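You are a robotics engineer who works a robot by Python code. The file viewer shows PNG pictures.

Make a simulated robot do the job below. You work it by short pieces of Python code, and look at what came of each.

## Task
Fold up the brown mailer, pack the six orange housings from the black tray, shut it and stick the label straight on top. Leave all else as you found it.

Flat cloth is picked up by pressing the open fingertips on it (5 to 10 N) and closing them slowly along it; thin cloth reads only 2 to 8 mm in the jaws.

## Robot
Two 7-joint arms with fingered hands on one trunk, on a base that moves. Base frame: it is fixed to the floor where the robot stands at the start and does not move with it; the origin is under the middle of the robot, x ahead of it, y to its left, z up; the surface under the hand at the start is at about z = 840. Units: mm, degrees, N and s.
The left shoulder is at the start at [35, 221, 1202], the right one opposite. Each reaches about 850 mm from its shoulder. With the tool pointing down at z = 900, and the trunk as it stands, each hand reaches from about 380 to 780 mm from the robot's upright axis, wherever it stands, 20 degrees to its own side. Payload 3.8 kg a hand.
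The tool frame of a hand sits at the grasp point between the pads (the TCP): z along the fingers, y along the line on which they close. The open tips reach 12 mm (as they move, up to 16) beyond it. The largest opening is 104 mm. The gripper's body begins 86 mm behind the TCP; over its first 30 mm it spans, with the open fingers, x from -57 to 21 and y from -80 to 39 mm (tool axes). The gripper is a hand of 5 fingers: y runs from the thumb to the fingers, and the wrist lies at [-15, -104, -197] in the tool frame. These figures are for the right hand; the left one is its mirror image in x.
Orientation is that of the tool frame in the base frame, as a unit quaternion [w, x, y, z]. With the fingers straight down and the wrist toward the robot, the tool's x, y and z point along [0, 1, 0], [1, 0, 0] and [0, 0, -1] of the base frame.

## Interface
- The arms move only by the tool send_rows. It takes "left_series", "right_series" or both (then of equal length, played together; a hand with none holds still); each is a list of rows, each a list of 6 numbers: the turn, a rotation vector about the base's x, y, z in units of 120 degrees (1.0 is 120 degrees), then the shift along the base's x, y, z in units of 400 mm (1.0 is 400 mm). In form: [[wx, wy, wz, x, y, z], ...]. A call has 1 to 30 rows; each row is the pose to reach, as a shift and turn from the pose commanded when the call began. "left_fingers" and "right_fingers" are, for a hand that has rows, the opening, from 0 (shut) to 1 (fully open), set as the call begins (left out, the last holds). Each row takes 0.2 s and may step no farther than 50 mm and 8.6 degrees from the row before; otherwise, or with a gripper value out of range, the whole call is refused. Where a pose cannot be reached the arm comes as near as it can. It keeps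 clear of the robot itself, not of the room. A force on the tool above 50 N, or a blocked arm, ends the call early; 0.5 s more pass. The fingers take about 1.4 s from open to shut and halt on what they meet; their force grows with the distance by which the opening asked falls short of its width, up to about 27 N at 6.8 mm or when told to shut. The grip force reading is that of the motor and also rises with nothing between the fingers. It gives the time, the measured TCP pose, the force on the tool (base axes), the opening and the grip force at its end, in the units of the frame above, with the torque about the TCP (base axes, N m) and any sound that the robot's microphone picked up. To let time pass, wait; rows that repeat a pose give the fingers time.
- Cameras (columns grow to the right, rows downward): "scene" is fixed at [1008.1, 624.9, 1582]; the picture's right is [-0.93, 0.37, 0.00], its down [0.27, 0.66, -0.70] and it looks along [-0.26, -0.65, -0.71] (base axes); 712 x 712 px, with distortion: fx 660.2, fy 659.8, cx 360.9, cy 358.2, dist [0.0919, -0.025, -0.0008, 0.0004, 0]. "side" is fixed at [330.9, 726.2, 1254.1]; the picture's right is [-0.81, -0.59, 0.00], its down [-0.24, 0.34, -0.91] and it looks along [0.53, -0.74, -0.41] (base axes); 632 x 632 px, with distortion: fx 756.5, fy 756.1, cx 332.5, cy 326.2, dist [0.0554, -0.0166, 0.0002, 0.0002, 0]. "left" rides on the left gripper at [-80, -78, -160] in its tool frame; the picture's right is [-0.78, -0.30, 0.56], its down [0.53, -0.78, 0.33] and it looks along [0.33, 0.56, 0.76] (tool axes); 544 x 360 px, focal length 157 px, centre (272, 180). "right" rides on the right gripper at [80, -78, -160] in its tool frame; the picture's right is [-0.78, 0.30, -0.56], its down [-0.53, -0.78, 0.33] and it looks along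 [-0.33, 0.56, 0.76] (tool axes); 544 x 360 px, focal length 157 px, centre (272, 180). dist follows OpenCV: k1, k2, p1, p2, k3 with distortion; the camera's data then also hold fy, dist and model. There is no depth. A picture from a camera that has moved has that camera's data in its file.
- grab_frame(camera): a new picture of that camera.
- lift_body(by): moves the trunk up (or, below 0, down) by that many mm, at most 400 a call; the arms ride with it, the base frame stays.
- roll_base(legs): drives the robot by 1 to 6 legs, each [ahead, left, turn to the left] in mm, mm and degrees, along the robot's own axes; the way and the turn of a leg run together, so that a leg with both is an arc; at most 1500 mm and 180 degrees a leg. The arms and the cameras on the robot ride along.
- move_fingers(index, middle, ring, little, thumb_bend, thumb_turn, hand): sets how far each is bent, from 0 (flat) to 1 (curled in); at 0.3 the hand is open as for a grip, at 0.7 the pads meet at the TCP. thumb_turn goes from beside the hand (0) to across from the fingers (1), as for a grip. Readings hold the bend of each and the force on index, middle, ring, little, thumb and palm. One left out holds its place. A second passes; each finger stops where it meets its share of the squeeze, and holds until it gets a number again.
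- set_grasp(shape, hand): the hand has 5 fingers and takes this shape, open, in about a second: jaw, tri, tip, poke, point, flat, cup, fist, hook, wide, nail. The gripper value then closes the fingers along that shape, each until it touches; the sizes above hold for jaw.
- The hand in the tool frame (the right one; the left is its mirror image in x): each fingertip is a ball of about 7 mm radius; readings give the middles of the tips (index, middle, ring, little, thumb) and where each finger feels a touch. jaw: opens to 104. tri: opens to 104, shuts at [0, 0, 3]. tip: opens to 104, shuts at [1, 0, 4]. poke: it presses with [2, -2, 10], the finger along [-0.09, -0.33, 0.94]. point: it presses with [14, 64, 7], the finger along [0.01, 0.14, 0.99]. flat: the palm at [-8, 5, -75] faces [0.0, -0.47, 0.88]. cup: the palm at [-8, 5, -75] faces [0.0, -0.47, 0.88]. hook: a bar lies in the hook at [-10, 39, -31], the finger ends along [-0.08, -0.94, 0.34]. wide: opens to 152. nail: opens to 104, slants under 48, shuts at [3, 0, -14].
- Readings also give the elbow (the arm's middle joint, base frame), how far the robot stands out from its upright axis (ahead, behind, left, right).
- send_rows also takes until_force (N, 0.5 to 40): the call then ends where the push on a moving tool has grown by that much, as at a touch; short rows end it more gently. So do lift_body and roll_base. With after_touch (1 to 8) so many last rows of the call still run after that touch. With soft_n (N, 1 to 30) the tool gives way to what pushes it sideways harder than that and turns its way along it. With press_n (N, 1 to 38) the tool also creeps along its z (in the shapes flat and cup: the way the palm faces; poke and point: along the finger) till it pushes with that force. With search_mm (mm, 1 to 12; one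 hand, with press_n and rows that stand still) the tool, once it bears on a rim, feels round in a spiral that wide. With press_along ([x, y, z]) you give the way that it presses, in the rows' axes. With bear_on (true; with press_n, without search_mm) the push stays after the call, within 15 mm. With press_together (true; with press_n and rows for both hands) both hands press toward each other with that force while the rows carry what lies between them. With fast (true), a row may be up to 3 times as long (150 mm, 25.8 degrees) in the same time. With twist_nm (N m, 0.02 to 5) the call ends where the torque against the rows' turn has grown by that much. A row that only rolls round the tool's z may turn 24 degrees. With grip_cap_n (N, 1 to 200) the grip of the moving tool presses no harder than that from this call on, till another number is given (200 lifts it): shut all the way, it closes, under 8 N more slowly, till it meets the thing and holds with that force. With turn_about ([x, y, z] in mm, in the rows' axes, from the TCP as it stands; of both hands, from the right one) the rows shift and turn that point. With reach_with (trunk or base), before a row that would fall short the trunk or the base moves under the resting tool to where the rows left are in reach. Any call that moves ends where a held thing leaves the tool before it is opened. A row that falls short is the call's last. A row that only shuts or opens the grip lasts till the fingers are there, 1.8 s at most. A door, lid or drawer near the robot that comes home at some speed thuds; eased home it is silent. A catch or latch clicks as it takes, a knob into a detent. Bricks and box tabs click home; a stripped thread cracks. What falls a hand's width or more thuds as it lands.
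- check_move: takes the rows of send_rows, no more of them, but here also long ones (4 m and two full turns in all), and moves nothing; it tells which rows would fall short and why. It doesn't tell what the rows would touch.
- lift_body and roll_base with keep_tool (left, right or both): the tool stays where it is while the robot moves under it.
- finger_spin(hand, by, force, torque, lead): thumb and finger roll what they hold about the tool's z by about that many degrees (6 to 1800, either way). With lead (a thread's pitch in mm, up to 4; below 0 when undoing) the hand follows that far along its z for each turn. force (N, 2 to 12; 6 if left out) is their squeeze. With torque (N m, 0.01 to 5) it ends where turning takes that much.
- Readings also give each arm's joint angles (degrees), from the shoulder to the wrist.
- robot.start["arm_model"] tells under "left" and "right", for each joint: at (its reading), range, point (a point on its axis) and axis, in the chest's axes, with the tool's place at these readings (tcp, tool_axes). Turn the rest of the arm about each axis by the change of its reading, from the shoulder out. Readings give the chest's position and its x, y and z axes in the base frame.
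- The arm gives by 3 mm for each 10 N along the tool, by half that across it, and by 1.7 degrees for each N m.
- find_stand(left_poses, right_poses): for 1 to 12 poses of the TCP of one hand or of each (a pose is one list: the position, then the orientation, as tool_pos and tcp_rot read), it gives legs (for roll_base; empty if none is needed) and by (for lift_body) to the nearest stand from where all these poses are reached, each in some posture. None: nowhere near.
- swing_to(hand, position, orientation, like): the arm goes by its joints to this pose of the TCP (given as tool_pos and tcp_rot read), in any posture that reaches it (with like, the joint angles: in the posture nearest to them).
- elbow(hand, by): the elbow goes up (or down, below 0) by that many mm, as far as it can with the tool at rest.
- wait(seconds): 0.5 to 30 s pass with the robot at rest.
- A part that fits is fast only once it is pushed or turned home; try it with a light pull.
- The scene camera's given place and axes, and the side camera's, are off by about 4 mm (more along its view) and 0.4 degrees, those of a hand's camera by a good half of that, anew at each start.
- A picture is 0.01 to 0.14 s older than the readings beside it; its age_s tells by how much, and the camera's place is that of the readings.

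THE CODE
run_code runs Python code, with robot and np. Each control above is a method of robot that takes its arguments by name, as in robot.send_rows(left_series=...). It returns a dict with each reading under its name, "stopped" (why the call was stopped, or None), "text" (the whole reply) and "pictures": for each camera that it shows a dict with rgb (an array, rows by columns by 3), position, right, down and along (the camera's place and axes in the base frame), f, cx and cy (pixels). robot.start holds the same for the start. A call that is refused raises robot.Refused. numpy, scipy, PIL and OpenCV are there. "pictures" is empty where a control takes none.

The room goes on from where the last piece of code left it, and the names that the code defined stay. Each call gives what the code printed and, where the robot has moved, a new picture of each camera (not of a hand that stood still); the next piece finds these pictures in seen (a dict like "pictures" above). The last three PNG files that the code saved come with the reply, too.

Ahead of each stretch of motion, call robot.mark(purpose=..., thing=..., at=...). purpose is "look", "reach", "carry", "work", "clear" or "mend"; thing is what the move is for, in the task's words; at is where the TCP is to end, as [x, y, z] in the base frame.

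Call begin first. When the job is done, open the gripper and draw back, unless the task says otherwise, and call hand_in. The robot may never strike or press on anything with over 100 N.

Request:
begin()

```text
The code runs in /workdir/runs/start0.
clock: 0.0
left_tool_pos: [482.7, 279.3, 977.0]
left_tcp_rot: [0.0, 0.707, 0.707, 0.0]
left_force: [0.1, 0.3, 0.1]
left_wrist_torque: [-0.04, -0.01, -0.02]
left_finger_gap: 103.8
left_finger_force: 0.0
left_shape: jaw
left_bend: [0.3, 0.3, 0.3, 0.3, 0.3, 0.97]
left_finger forces: [0.0, 0.0, 0.0, 0.0, 0.0, 0.0]
left_fingertips: [[-6.0, 58.7, 2.9], [11.1, 58.7, 4.0], [28.6, 60.1, -0.1], [43.3, 57.0, -19.1], [0.4, -58.7, 2.3]]
left_joint angles: [20.8, 32.9, -0.7, 122.3, 30.4, -96.3, 17.6]
left_elbow: [132.4, 384.8, 974.4]
right_tool_pos: [590.2, -86.5, 985.8]
right_tcp_rot: [0.0, 0.707, 0.707, 0.0]
right_force: [-0.4, 0.6, 0.3]
right_wrist_torque: [-0.02, -0.01, -0.03]
right_finger_gap: 103.7
right_finger_force: 0.1
right_shape: jaw
right_bend: [0.3, 0.3, 0.3, 0.3, 0.3, 0.97]
right_finger forces: [0.1, 0.0, 0.0, 0.1, 0.0, 0.1]
right_fingertips: [[6.5, 57.5, 3.2], [-11.3, 59.1, 4.4], [-28.5, 58.9, 0.4], [-42.3, 57.0, -19.4], [0.3, -58.8, 2.3]]
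right_joint angles: [70.3, 30.6, -61.6, 94.0, 39.4, -83.5, 52.8]
right_elbow: [283.0, -347.2, 1104.0]
trunk travel left (down, up): [-277.0, 179.0]
robot x, y, heading: [1.4, 2.5, 0.2]
stands out: [666.0, 316.0, 453.0, 424.0]
chest position: [-3.9, 1.1, 1205.4]
chest axes: [[0.9963, 0.0, -0.0862], [0.0, 1.0, 0.0], [0.0862, 0.0, 0.9963]]
at 0 s; pictures: scene, right, left, side
```

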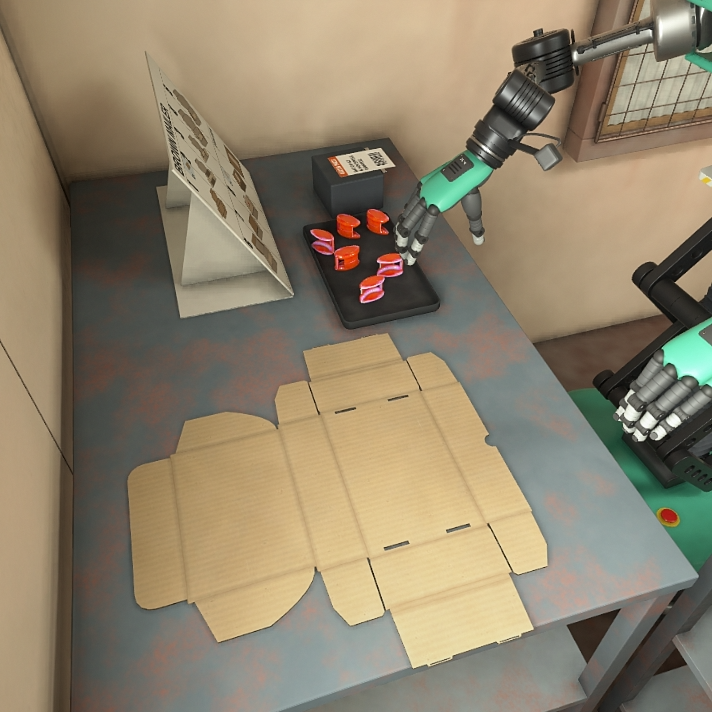

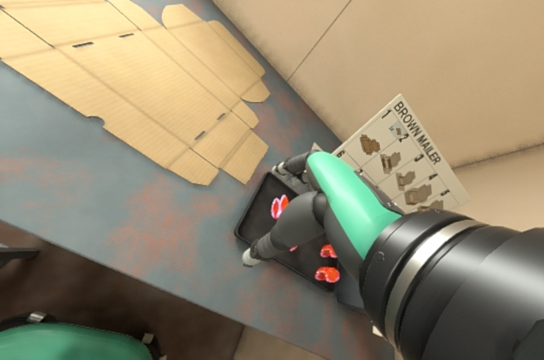

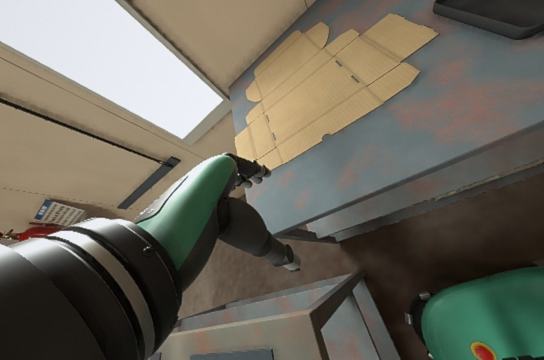

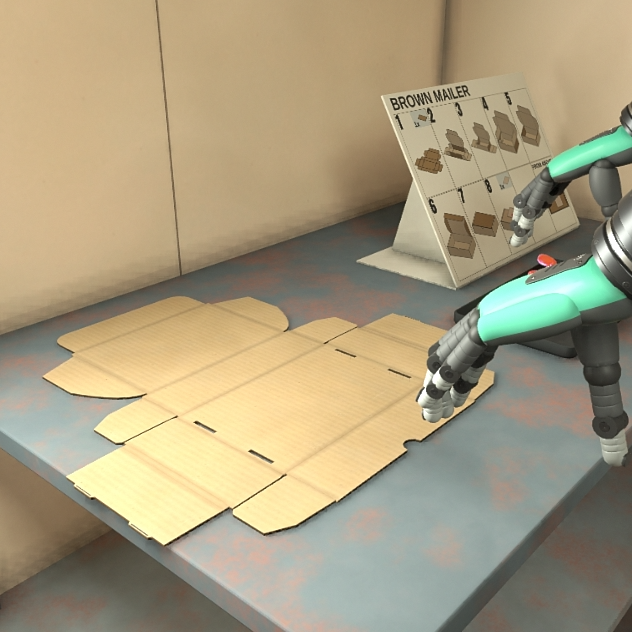

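```python
from PIL import Image
import cv2, json
print(robot.start.keys())
P=robot.start['pictures']
for k,v in P.items():
    print(k,{a:(b if a!='rgb' else b.shape) for a,b in v.items()})
print(robot.start['arm_model'])
def crop(img,box,s,name):
    im=Image.fromarray(img).crop(box); im=im.resize((int(im.width*s),int(im.height*s)),Image.LANCZOS); im.save(name)
crop(P['side']['rgb'],(370,60,600,300),5,'a.png')
crop(P['scene']['rgb'],(280,120,460,340),5,'b.png')
crop(P['right']['rgb'],(320,80,480,230),6,'c.png')
```

```text
dict_keys(['stopped', 'text', 'clock', 'left_tool_pos', 'left_tcp_rot', 'left_force', 'left_wrist_torque', 'left_finger_gap', 'left_finger_force', 'left_shape', 'left_bend', 'left_finger forces', 'left_fingertips', 'left_joint angles', 'left_elbow', 'right_tool_pos', 'right_tcp_rot', 'right_force', 'right_wrist_torque', 'right_finger_gap', 'right_finger_force', 'right_shape', 'right_bend', 'right_finger forces', 'right_fingertips', 'right_joint angles', 'right_elbow', 'trunk travel left (down, up)', 'robot x, y, heading', 'stands out', 'chest position', 'chest axes', 'pictures', 'arm_model'])
scene {'position': array([1008.1,  624.9, 1582. ]), 'right': array([-0.9271,  0.3749,  0.    ]), 'down': array([ 0.2669,  0.66  , -0.7023]), 'along': array([-0.2632, -0.651 , -0.7119]), 'f': 660.2, 'cx': 360.9, 'cy': 358.2, 'fy': 659.8, 'dist': array([ 0.0919, -0.025 , -0.0008,  0.0004,  0.    ]), 'model': 'radial', 'age_s': 0.123, 'rgb': (712, 712, 3)}
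right {'position': array([ 512.8,   -6.1, 1145.7]), 'right': array([ 0.2951, -0.7763,  0.5572]), 'down': array([-0.7771, -0.5343, -0.3328]), 'along': array([ 0.556 , -0.3347, -0.7608]), 'f': 157.2, 'cx': 272.0, 'cy': 180.0, 'age_s': 0.113, 'rgb': (360, 544, 3)}
left {'position': array([ 404.2,  198.4, 1136.4]), 'right': array([-0.2953, -0.7776, -0.555 ]), 'down': array([-0.7773,  0.5334, -0.3338]), 'along': array([ 0.5556,  0.3329, -0.7619]), 'f': 157.2, 'cx': 272.0, 'cy': 180.0, 'age_s': 0.129, 'rgb': (360, 544, 3)}
side {'position': array([ 330.9,  726.2, 1254.1]), 'right': array([-0.8091, -0.5877,  0.    ]), 'down': array([-0.2433,  0.335 , -0.9102]), 'along': array([ 0.5349, -0.7365, -0.4141]), 'f': 756.5, 'cx': 332.5, 'cy': 326.2, 'fy': 756.1, 'dist': array([ 0.0554, -0.0166,  0.0002,  0.0002,  0.    ]), 'model': 'radial', 'age_s': 0.133, 'rgb': (632, 632, 3)}
{'left': {'at': [20.81, 32.95, -0.74, 122.35, 30.38, -96.27, 17.59], 'range': [[-66.0, 170.0], [-23.0, 147.0], [-147.0, 147.0], [2.0, 144.0], [-164.0, 164.0], [-115.0, 115.0], [-172.0, 172.0]], 'point': [[39.7, 152.0, 0.2], [39.7, 221.0, 0.2], [65.8, 268.7, -68.5], [154.5, 379.6, -218.5], [243.1, 361.5, -157.6], [384.1, 294.5, 1.8], [420.9, 294.5, -39.2]], 'axis': [[0.0, -1.0, 0.0], [0.9347, 0.0, 0.3555], [-0.2983, -0.5439, 0.7843], [0.1813, -0.8391, -0.513], [-0.6321, 0.3002, -0.7144], [-0.2247, -0.9533, -0.2018], [-0.6681, -0.0001, 0.744]], 'slides': [False, False, False, False, False, False, False], 'tcp': [505.1, 279.5, -185.8], 'tool_axes': [[-0.0001, 1.0, -0.0001], [0.9963, 0.0001, 0.0858], [0.0858, 0.0, -0.9963]]}, 'right': {'at': [70.27, 30.57, -61.61, 94.04, 39.41, -83.47, 52.8], 'range': [[-66.0, 170.0], [-23.0, 147.0], [-147.0, 147.0], [2.0, 144.0], [-164.0, 164.0], [-115.0, 115.0], [-172.0, 172.0]],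 'point': [[39.7, -152.1, 0.2], [39.7, -221.2, 0.2], [110.7, -265.7, -25.2], [293.6, -347.2, -75.8], [373.6, -277.6, -50.6], [490.3, -101.1, 20.0], [527.0, -101.1, -20.9]], 'axis': [[0.0, -1.0, 0.0], [-0.3374, 0.0, -0.9414], [0.8106, -0.5085, -0.2905], [0.0692, -0.4094, 0.9097], [0.523, 0.7914, 0.3164], [0.5928, -0.6045, 0.5322], [0.668, -0.0002, -0.7442]], 'slides': [False, False, False, False, False, False, False], 'tcp': [611.2, -86.1, -167.6], 'tool_axes': [[0.0, 1.0, -0.0002], [0.9963, 0.0, 0.0856], [0.0856, -0.0002, -0.9963]]}}
at 0 s; pictures: a.png, b.png, c.png
```

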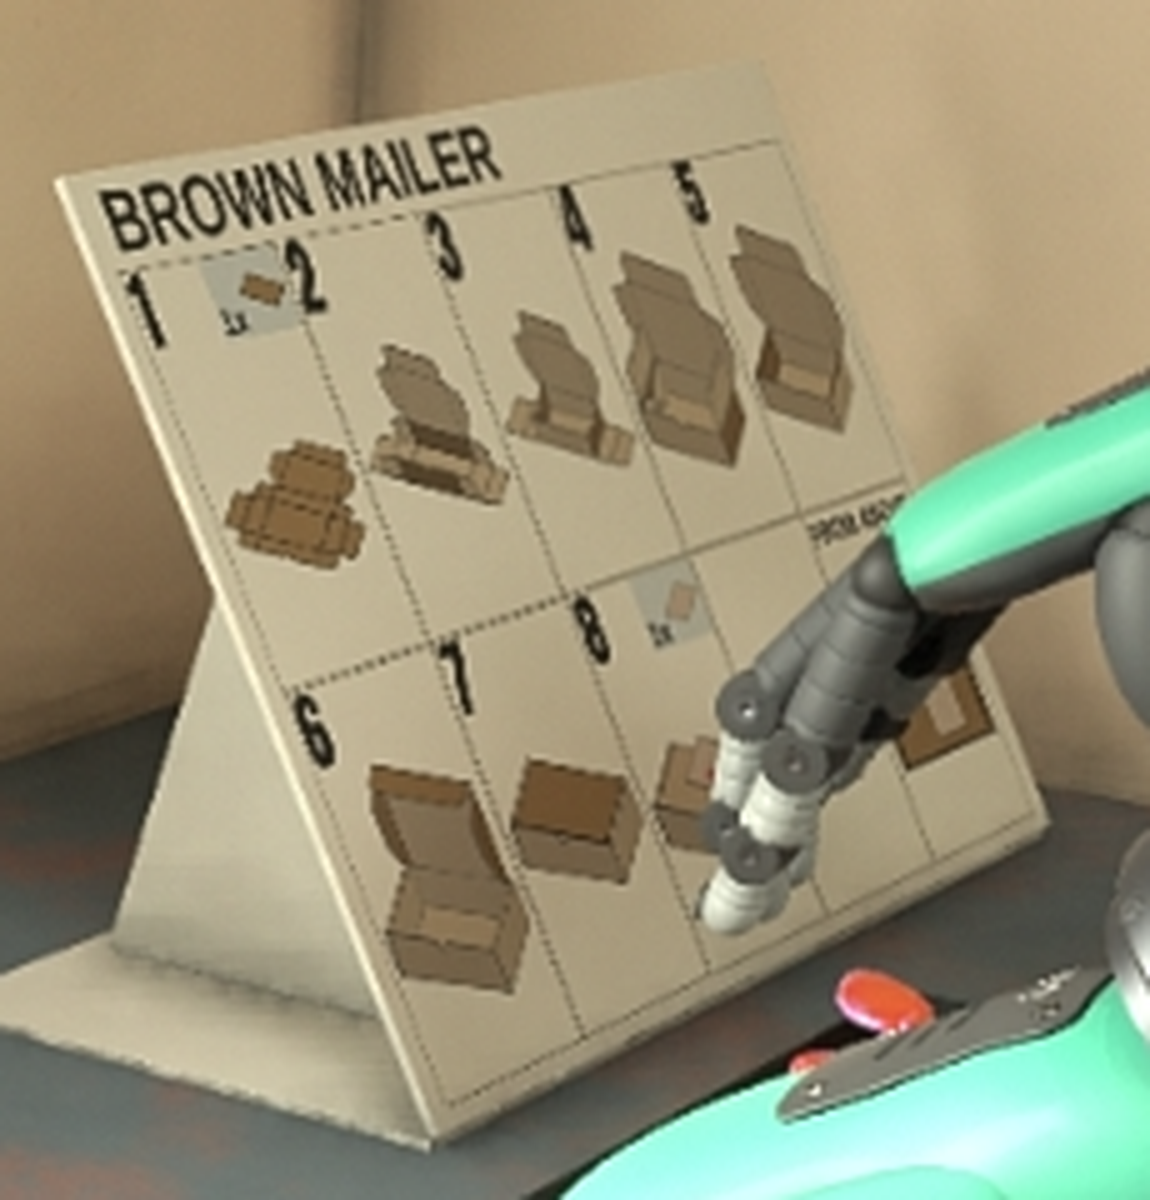

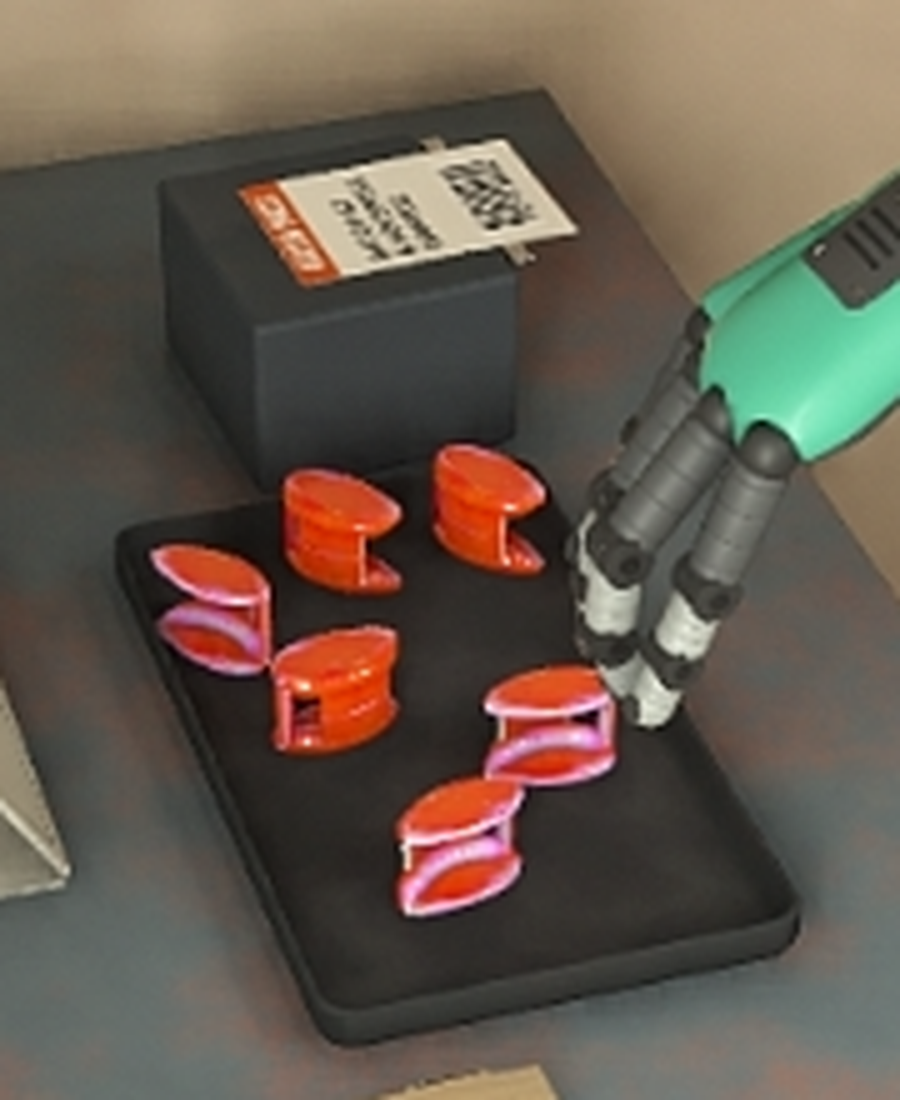

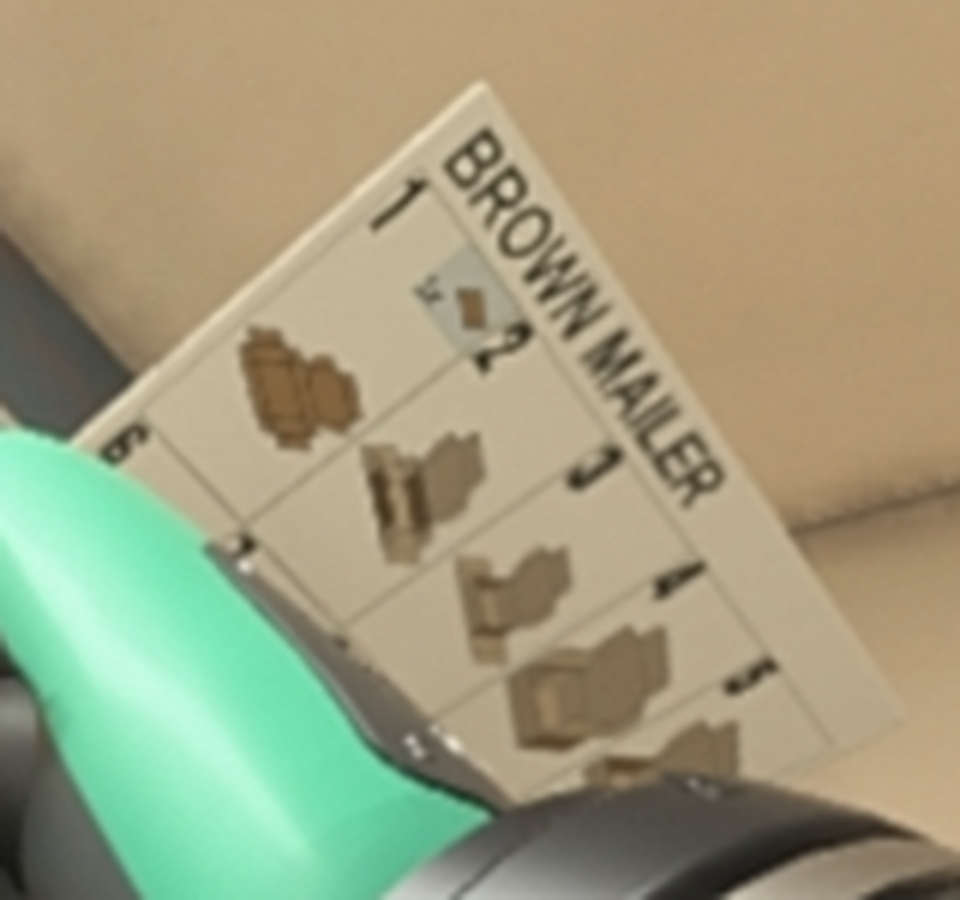

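```python
from PIL import ImageDraw
def K_(c): return np.array([[c['f'],0,c['cx']],[0,c.get('fy',c['f']),c['cy']],[0,0,1.]])
def R_(c): return np.array([c['right'],c['down'],c['along']],float)
def proj(c,pts):
    pts=np.asarray(pts,float); sh=pts.shape[:-1]
    q=(pts.reshape(-1,3)-np.array(c['position']))@R_(c).T
    x=q[:,0]/q[:,2]; y=q[:,1]/q[:,2]
    d=c.get('dist',None)
    if d is not None:
        k1,k2,p1,p2,k3=d; r2=x*x+y*y; r2=np.minimum(r2,2.0); g=1+k1*r2+k2*r2**2+k3*r2**3
        x,y=x*g+2*p1*x*y+p2*(r2+2*x*x), y*g+p1*(r2+2*y*y)+2*p2*x*y
    u=np.stack([x*c['f']+c['cx'],y*c.get('fy',c['f'])+c['cy']],-1)
    u[q[:,2]<1]=-1e4
    return u.reshape(sh+(2,))
def ray(c,uv):
    d=c.get('dist',None)
    n=cv2.undistortPoints(np.array(uv,float).reshape(-1,1,2),K_(c),None if d is None else np.array(d,float)).reshape(2)
    v=R_(c).T@np.array([n[0],n[1],1.]); return v/np.linalg.norm(v)
def onz(c,uv,z):
    v=ray(c,uv); p=np.array(c['position']); return p+v*(z-p[2])/v[2]
def tri(*obs):
    A=np.zeros((3,3)); b=np.zeros(3)
    for c,uv in obs:
        v=ray(c,uv); M=np.eye(3)-np.outer(v,v); A+=M; b+=M@np.array(c['position'])
    p=np.linalg.solve(A,b)
    return p,[float(np.linalg.norm(proj(c,p)-np.array(uv))) for c,uv in obs]
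def top(c,z,x0,x1,y0,y1,s,name=None,grid=50):
    # picture: up = +x, left = +y
    xs=x1-np.arange(int((x1-x0)*s))/s; ys=y1-np.arange(int((y1-y0)*s))/s
    X,Y=np.meshgrid(xs,ys,indexing='ij')
    uv=proj(c,np.stack([X,Y,np.full_like(X,z)],-1)).astype(np.float32)
    im=Image.fromarray(cv2.remap(c['rgb'],uv[...,0],uv[...,1],cv2.INTER_CUBIC))
    if grid:
        d=ImageDraw.Draw(im,'RGBA')
        for x in range(int(np.ceil(x0/grid)*grid),int(x1)+1,grid):
            d.line([(0,(x1-x)*s),(im.width,(x1-x)*s)],fill=(0,255,255,70)); d.text((2,(x1-x)*s),str(x),fill=(255,255,0))
        for y in range(int(np.ceil(y0/grid)*grid),int(y1)+1,grid):
            d.line([((y1-y)*s,0),((y1-y)*s,im.height)],fill=(0,255,255,70)); d.text(((y1-y)*s+2,2),str(y),fill=(255,255,0))
    if name: im.save(name)
    return im
top(P['scene'],842,450,1100,-150,550,1.8,'a.png')
top(P['side'],842,450,1100,-150,550,1.8,'b.png')
crop(P['scene']['rgb'],(110,310,570,690),2.8,'c.png')
```

```text
at 0 s; pictures: a.png, b.png, c.png
```

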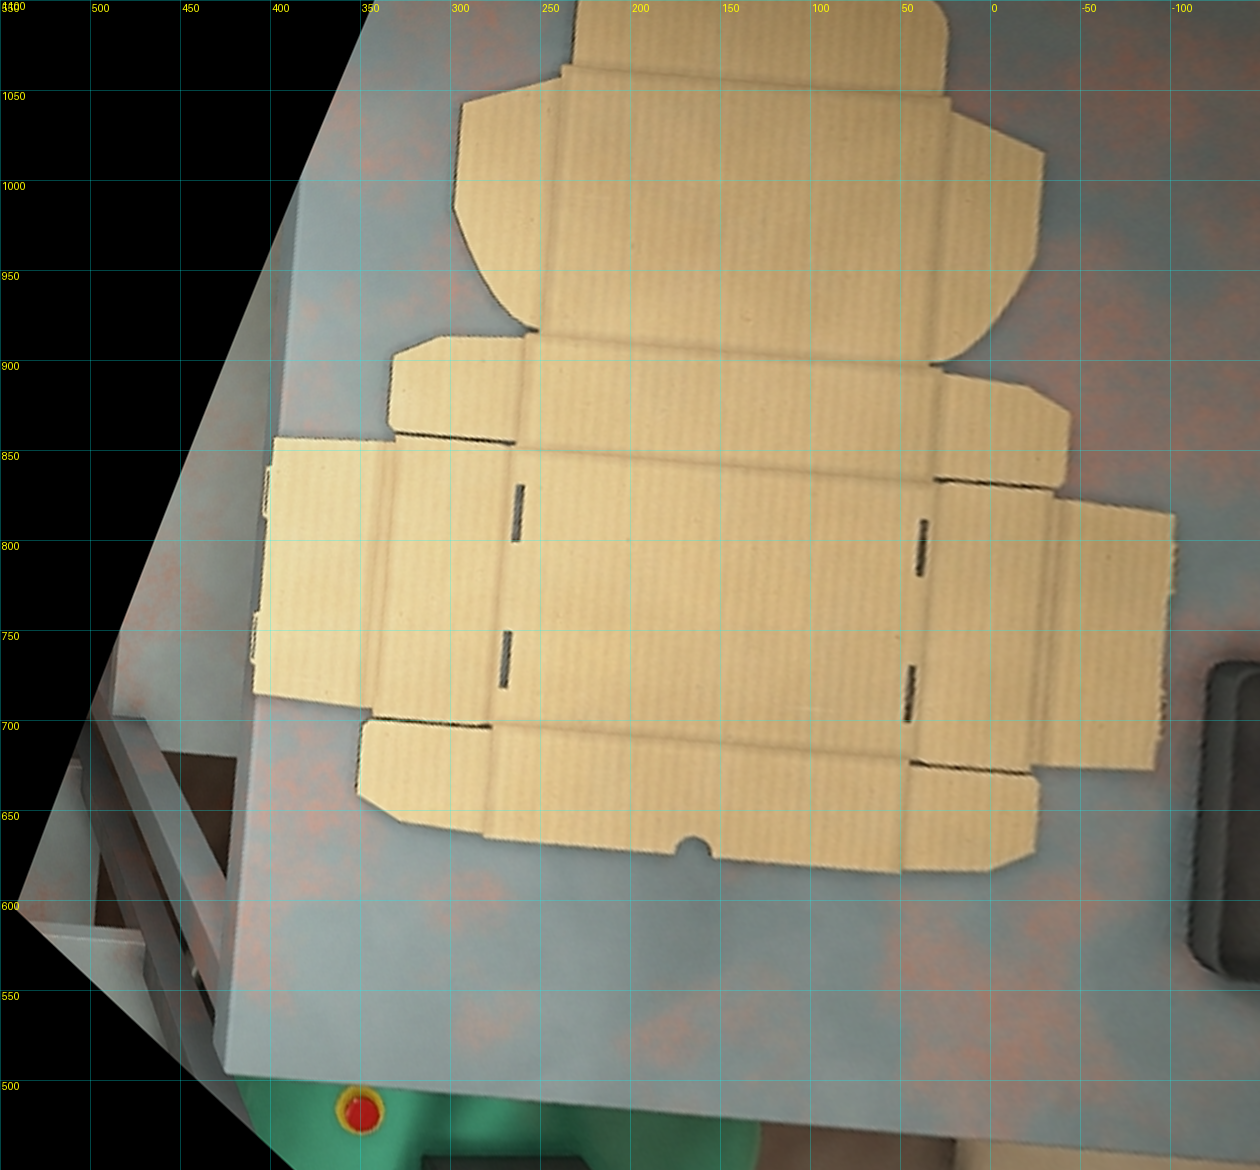

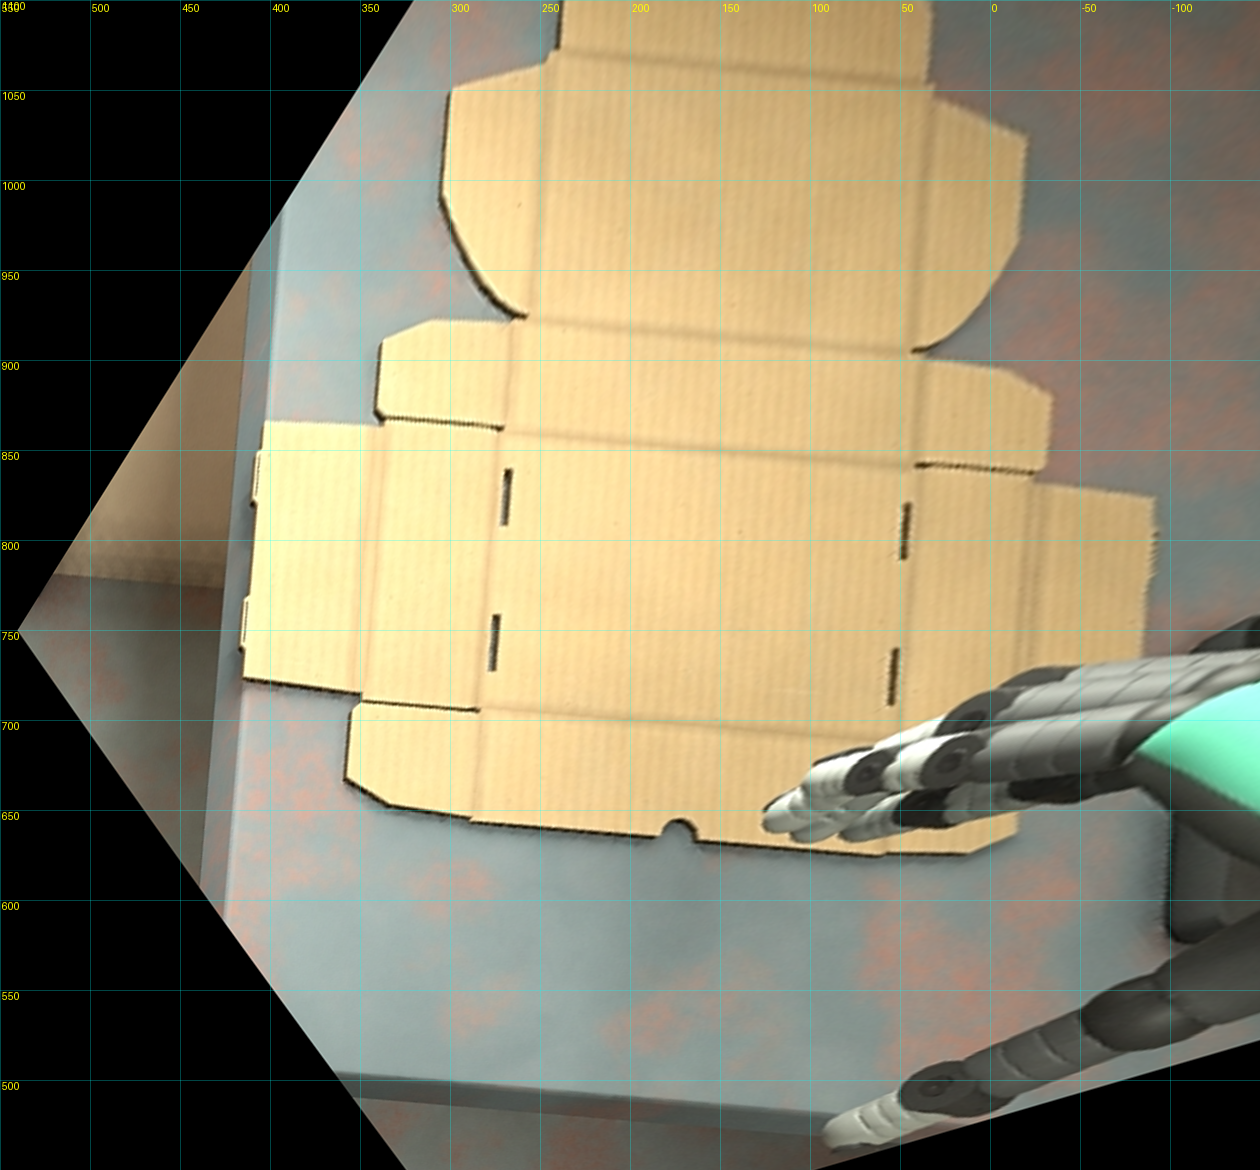

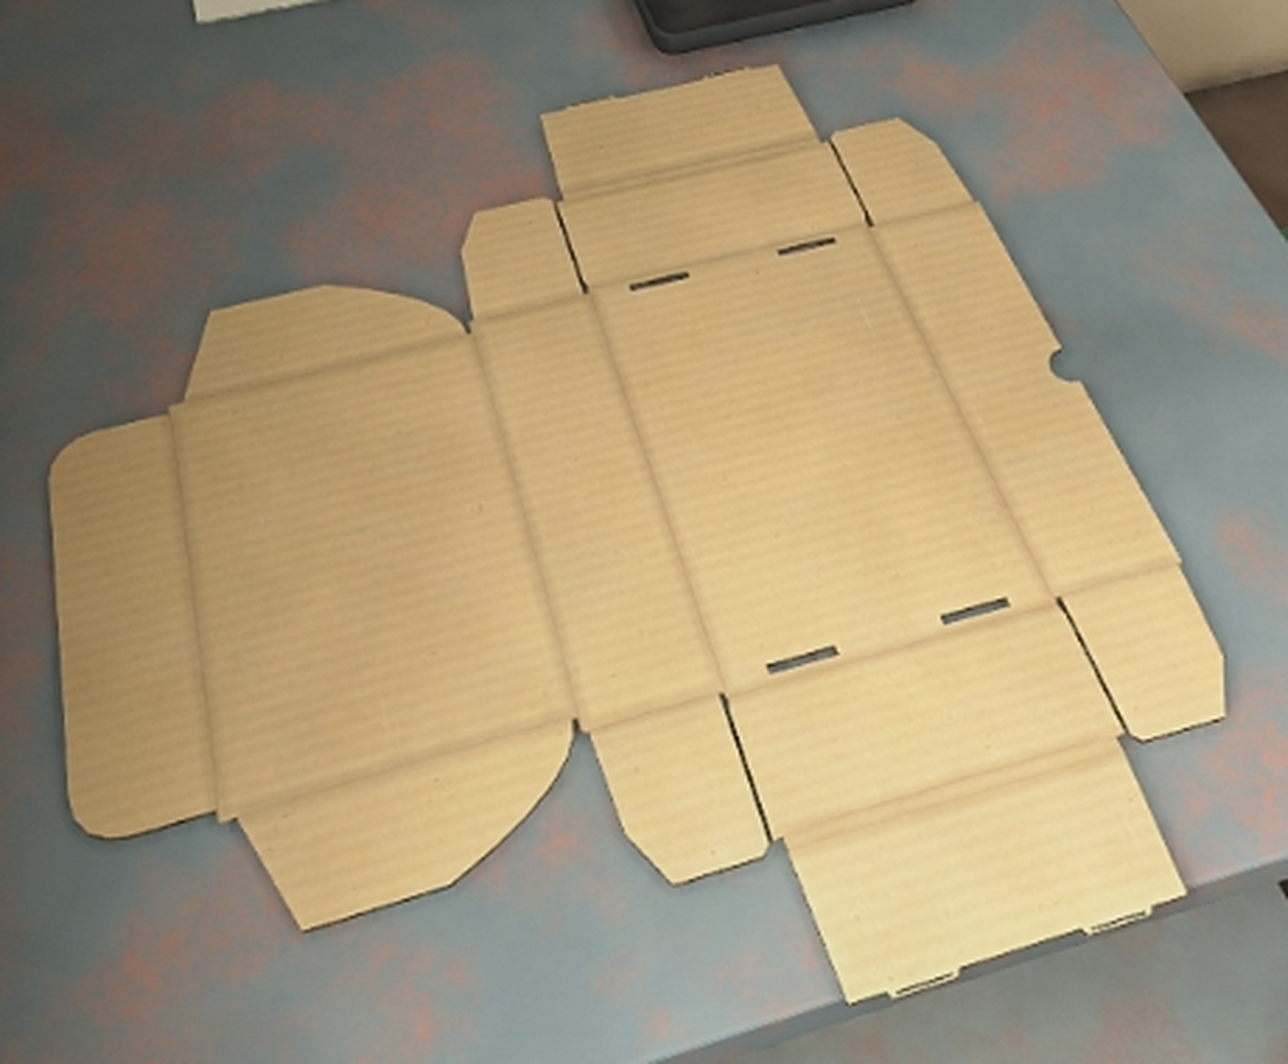

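```python
crop(P['side']['rgb'],(400,180,632,480),4.5,'a.png')
crop(P['scene']['rgb'],(380,20,600,280),5,'b.png')
crop(P['side']['rgb'],(30,280,430,560),3.5,'c.png')
```

```text
at 0 s; pictures: a.png, b.png, c.png
```

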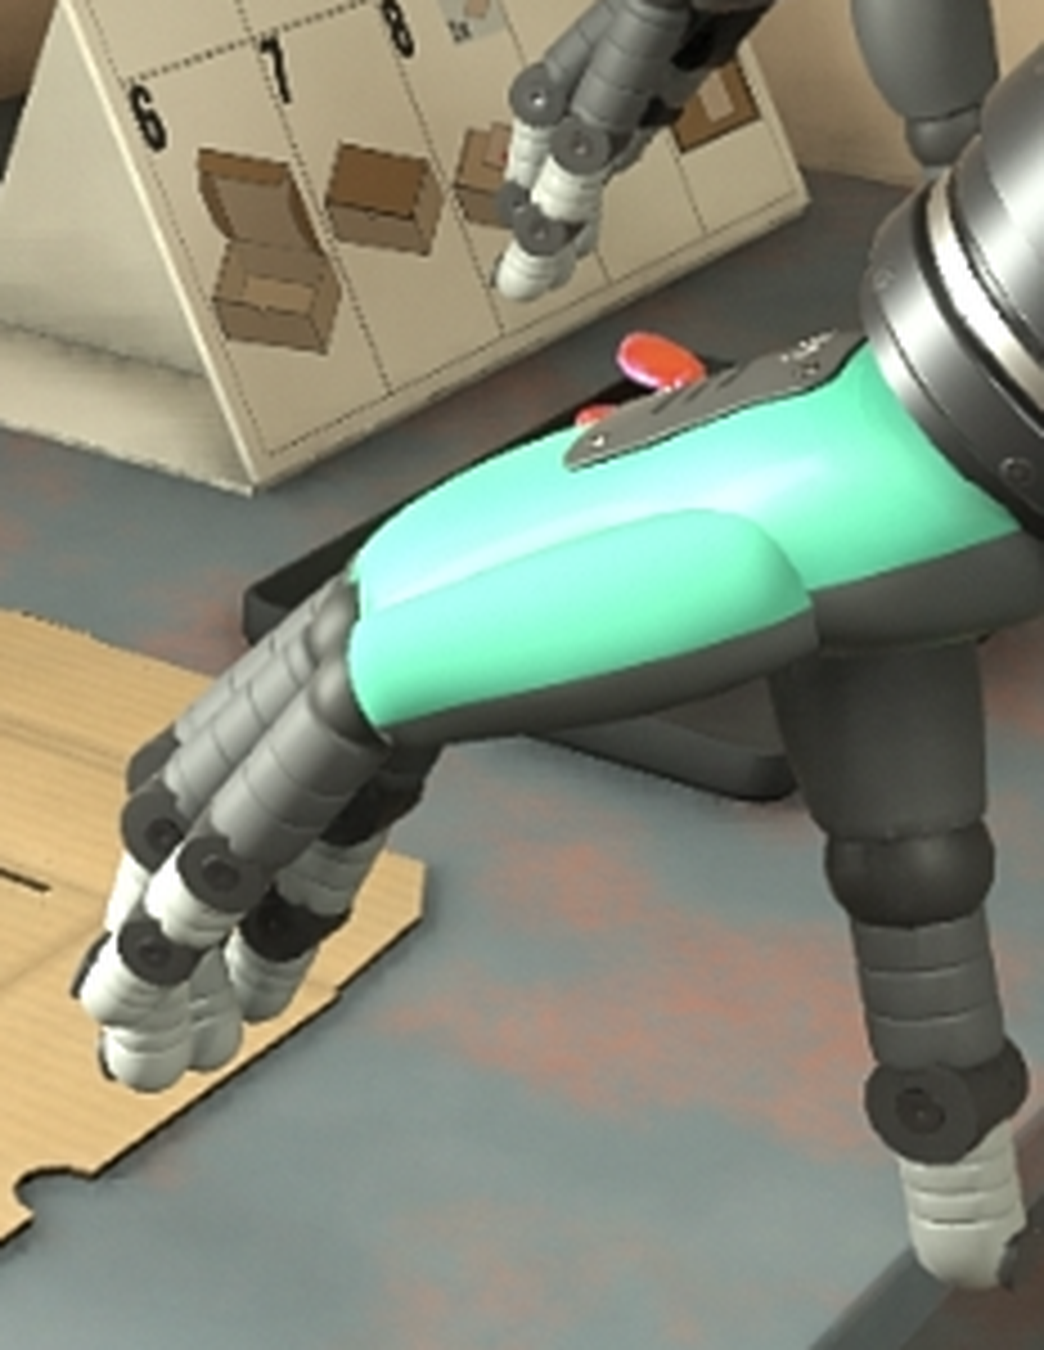

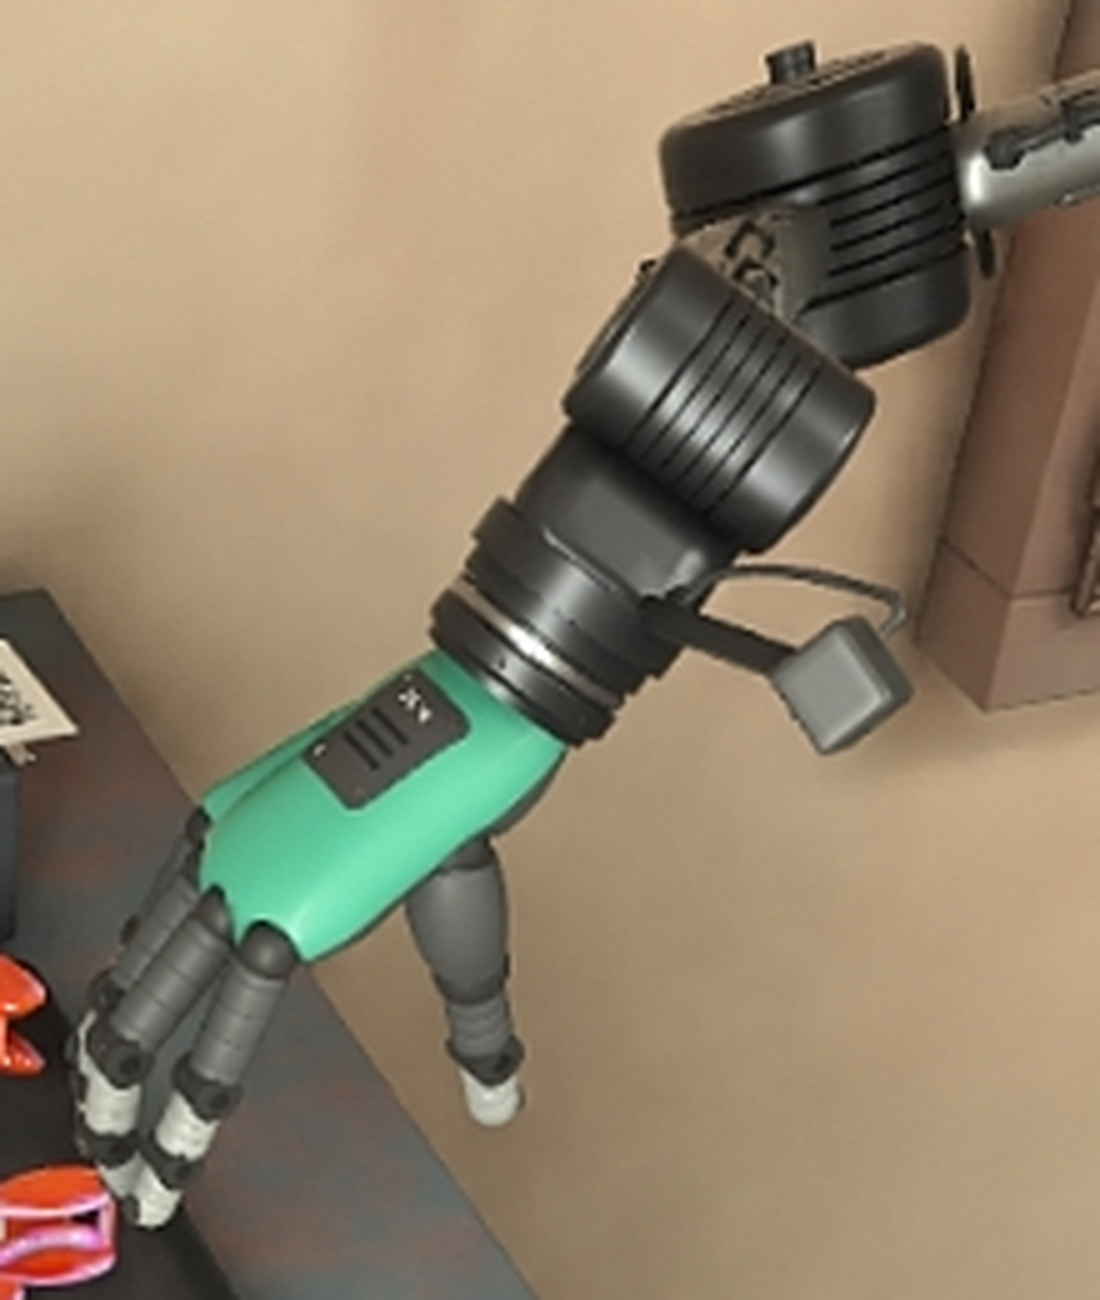

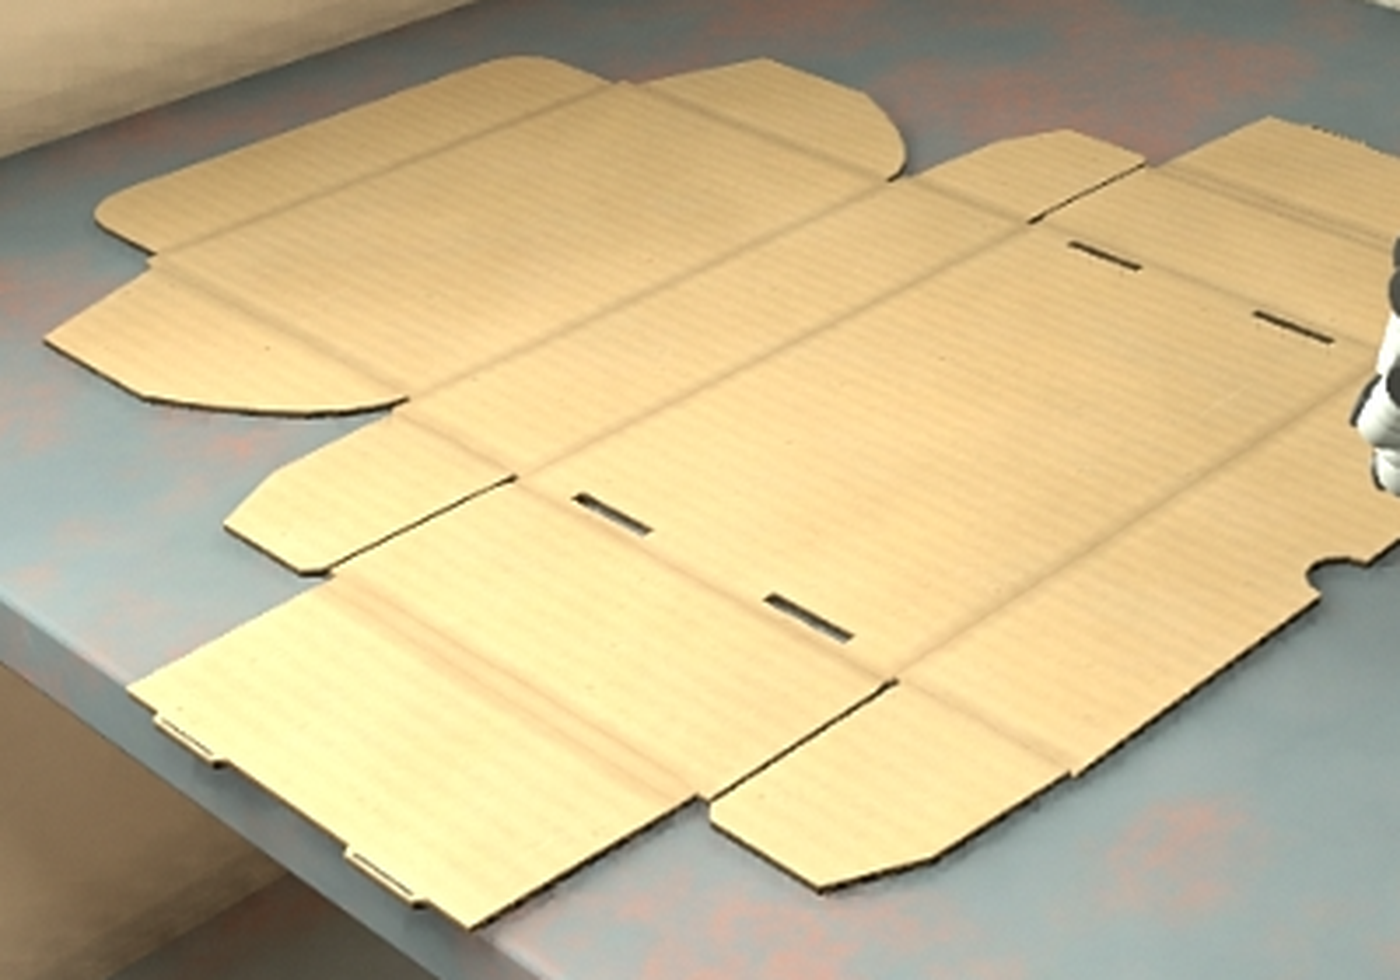

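```python
top(P['right'],842,450,1150,-450,450,1.4,'a.png')
top(P['left'],842,450,1150,-450,450,1.4,'b.png')
top(P['scene'],842,350,1250,-650,500,1.1,'c.png')
```

```text
at 0 s; pictures: a.png, b.png, c.png
```

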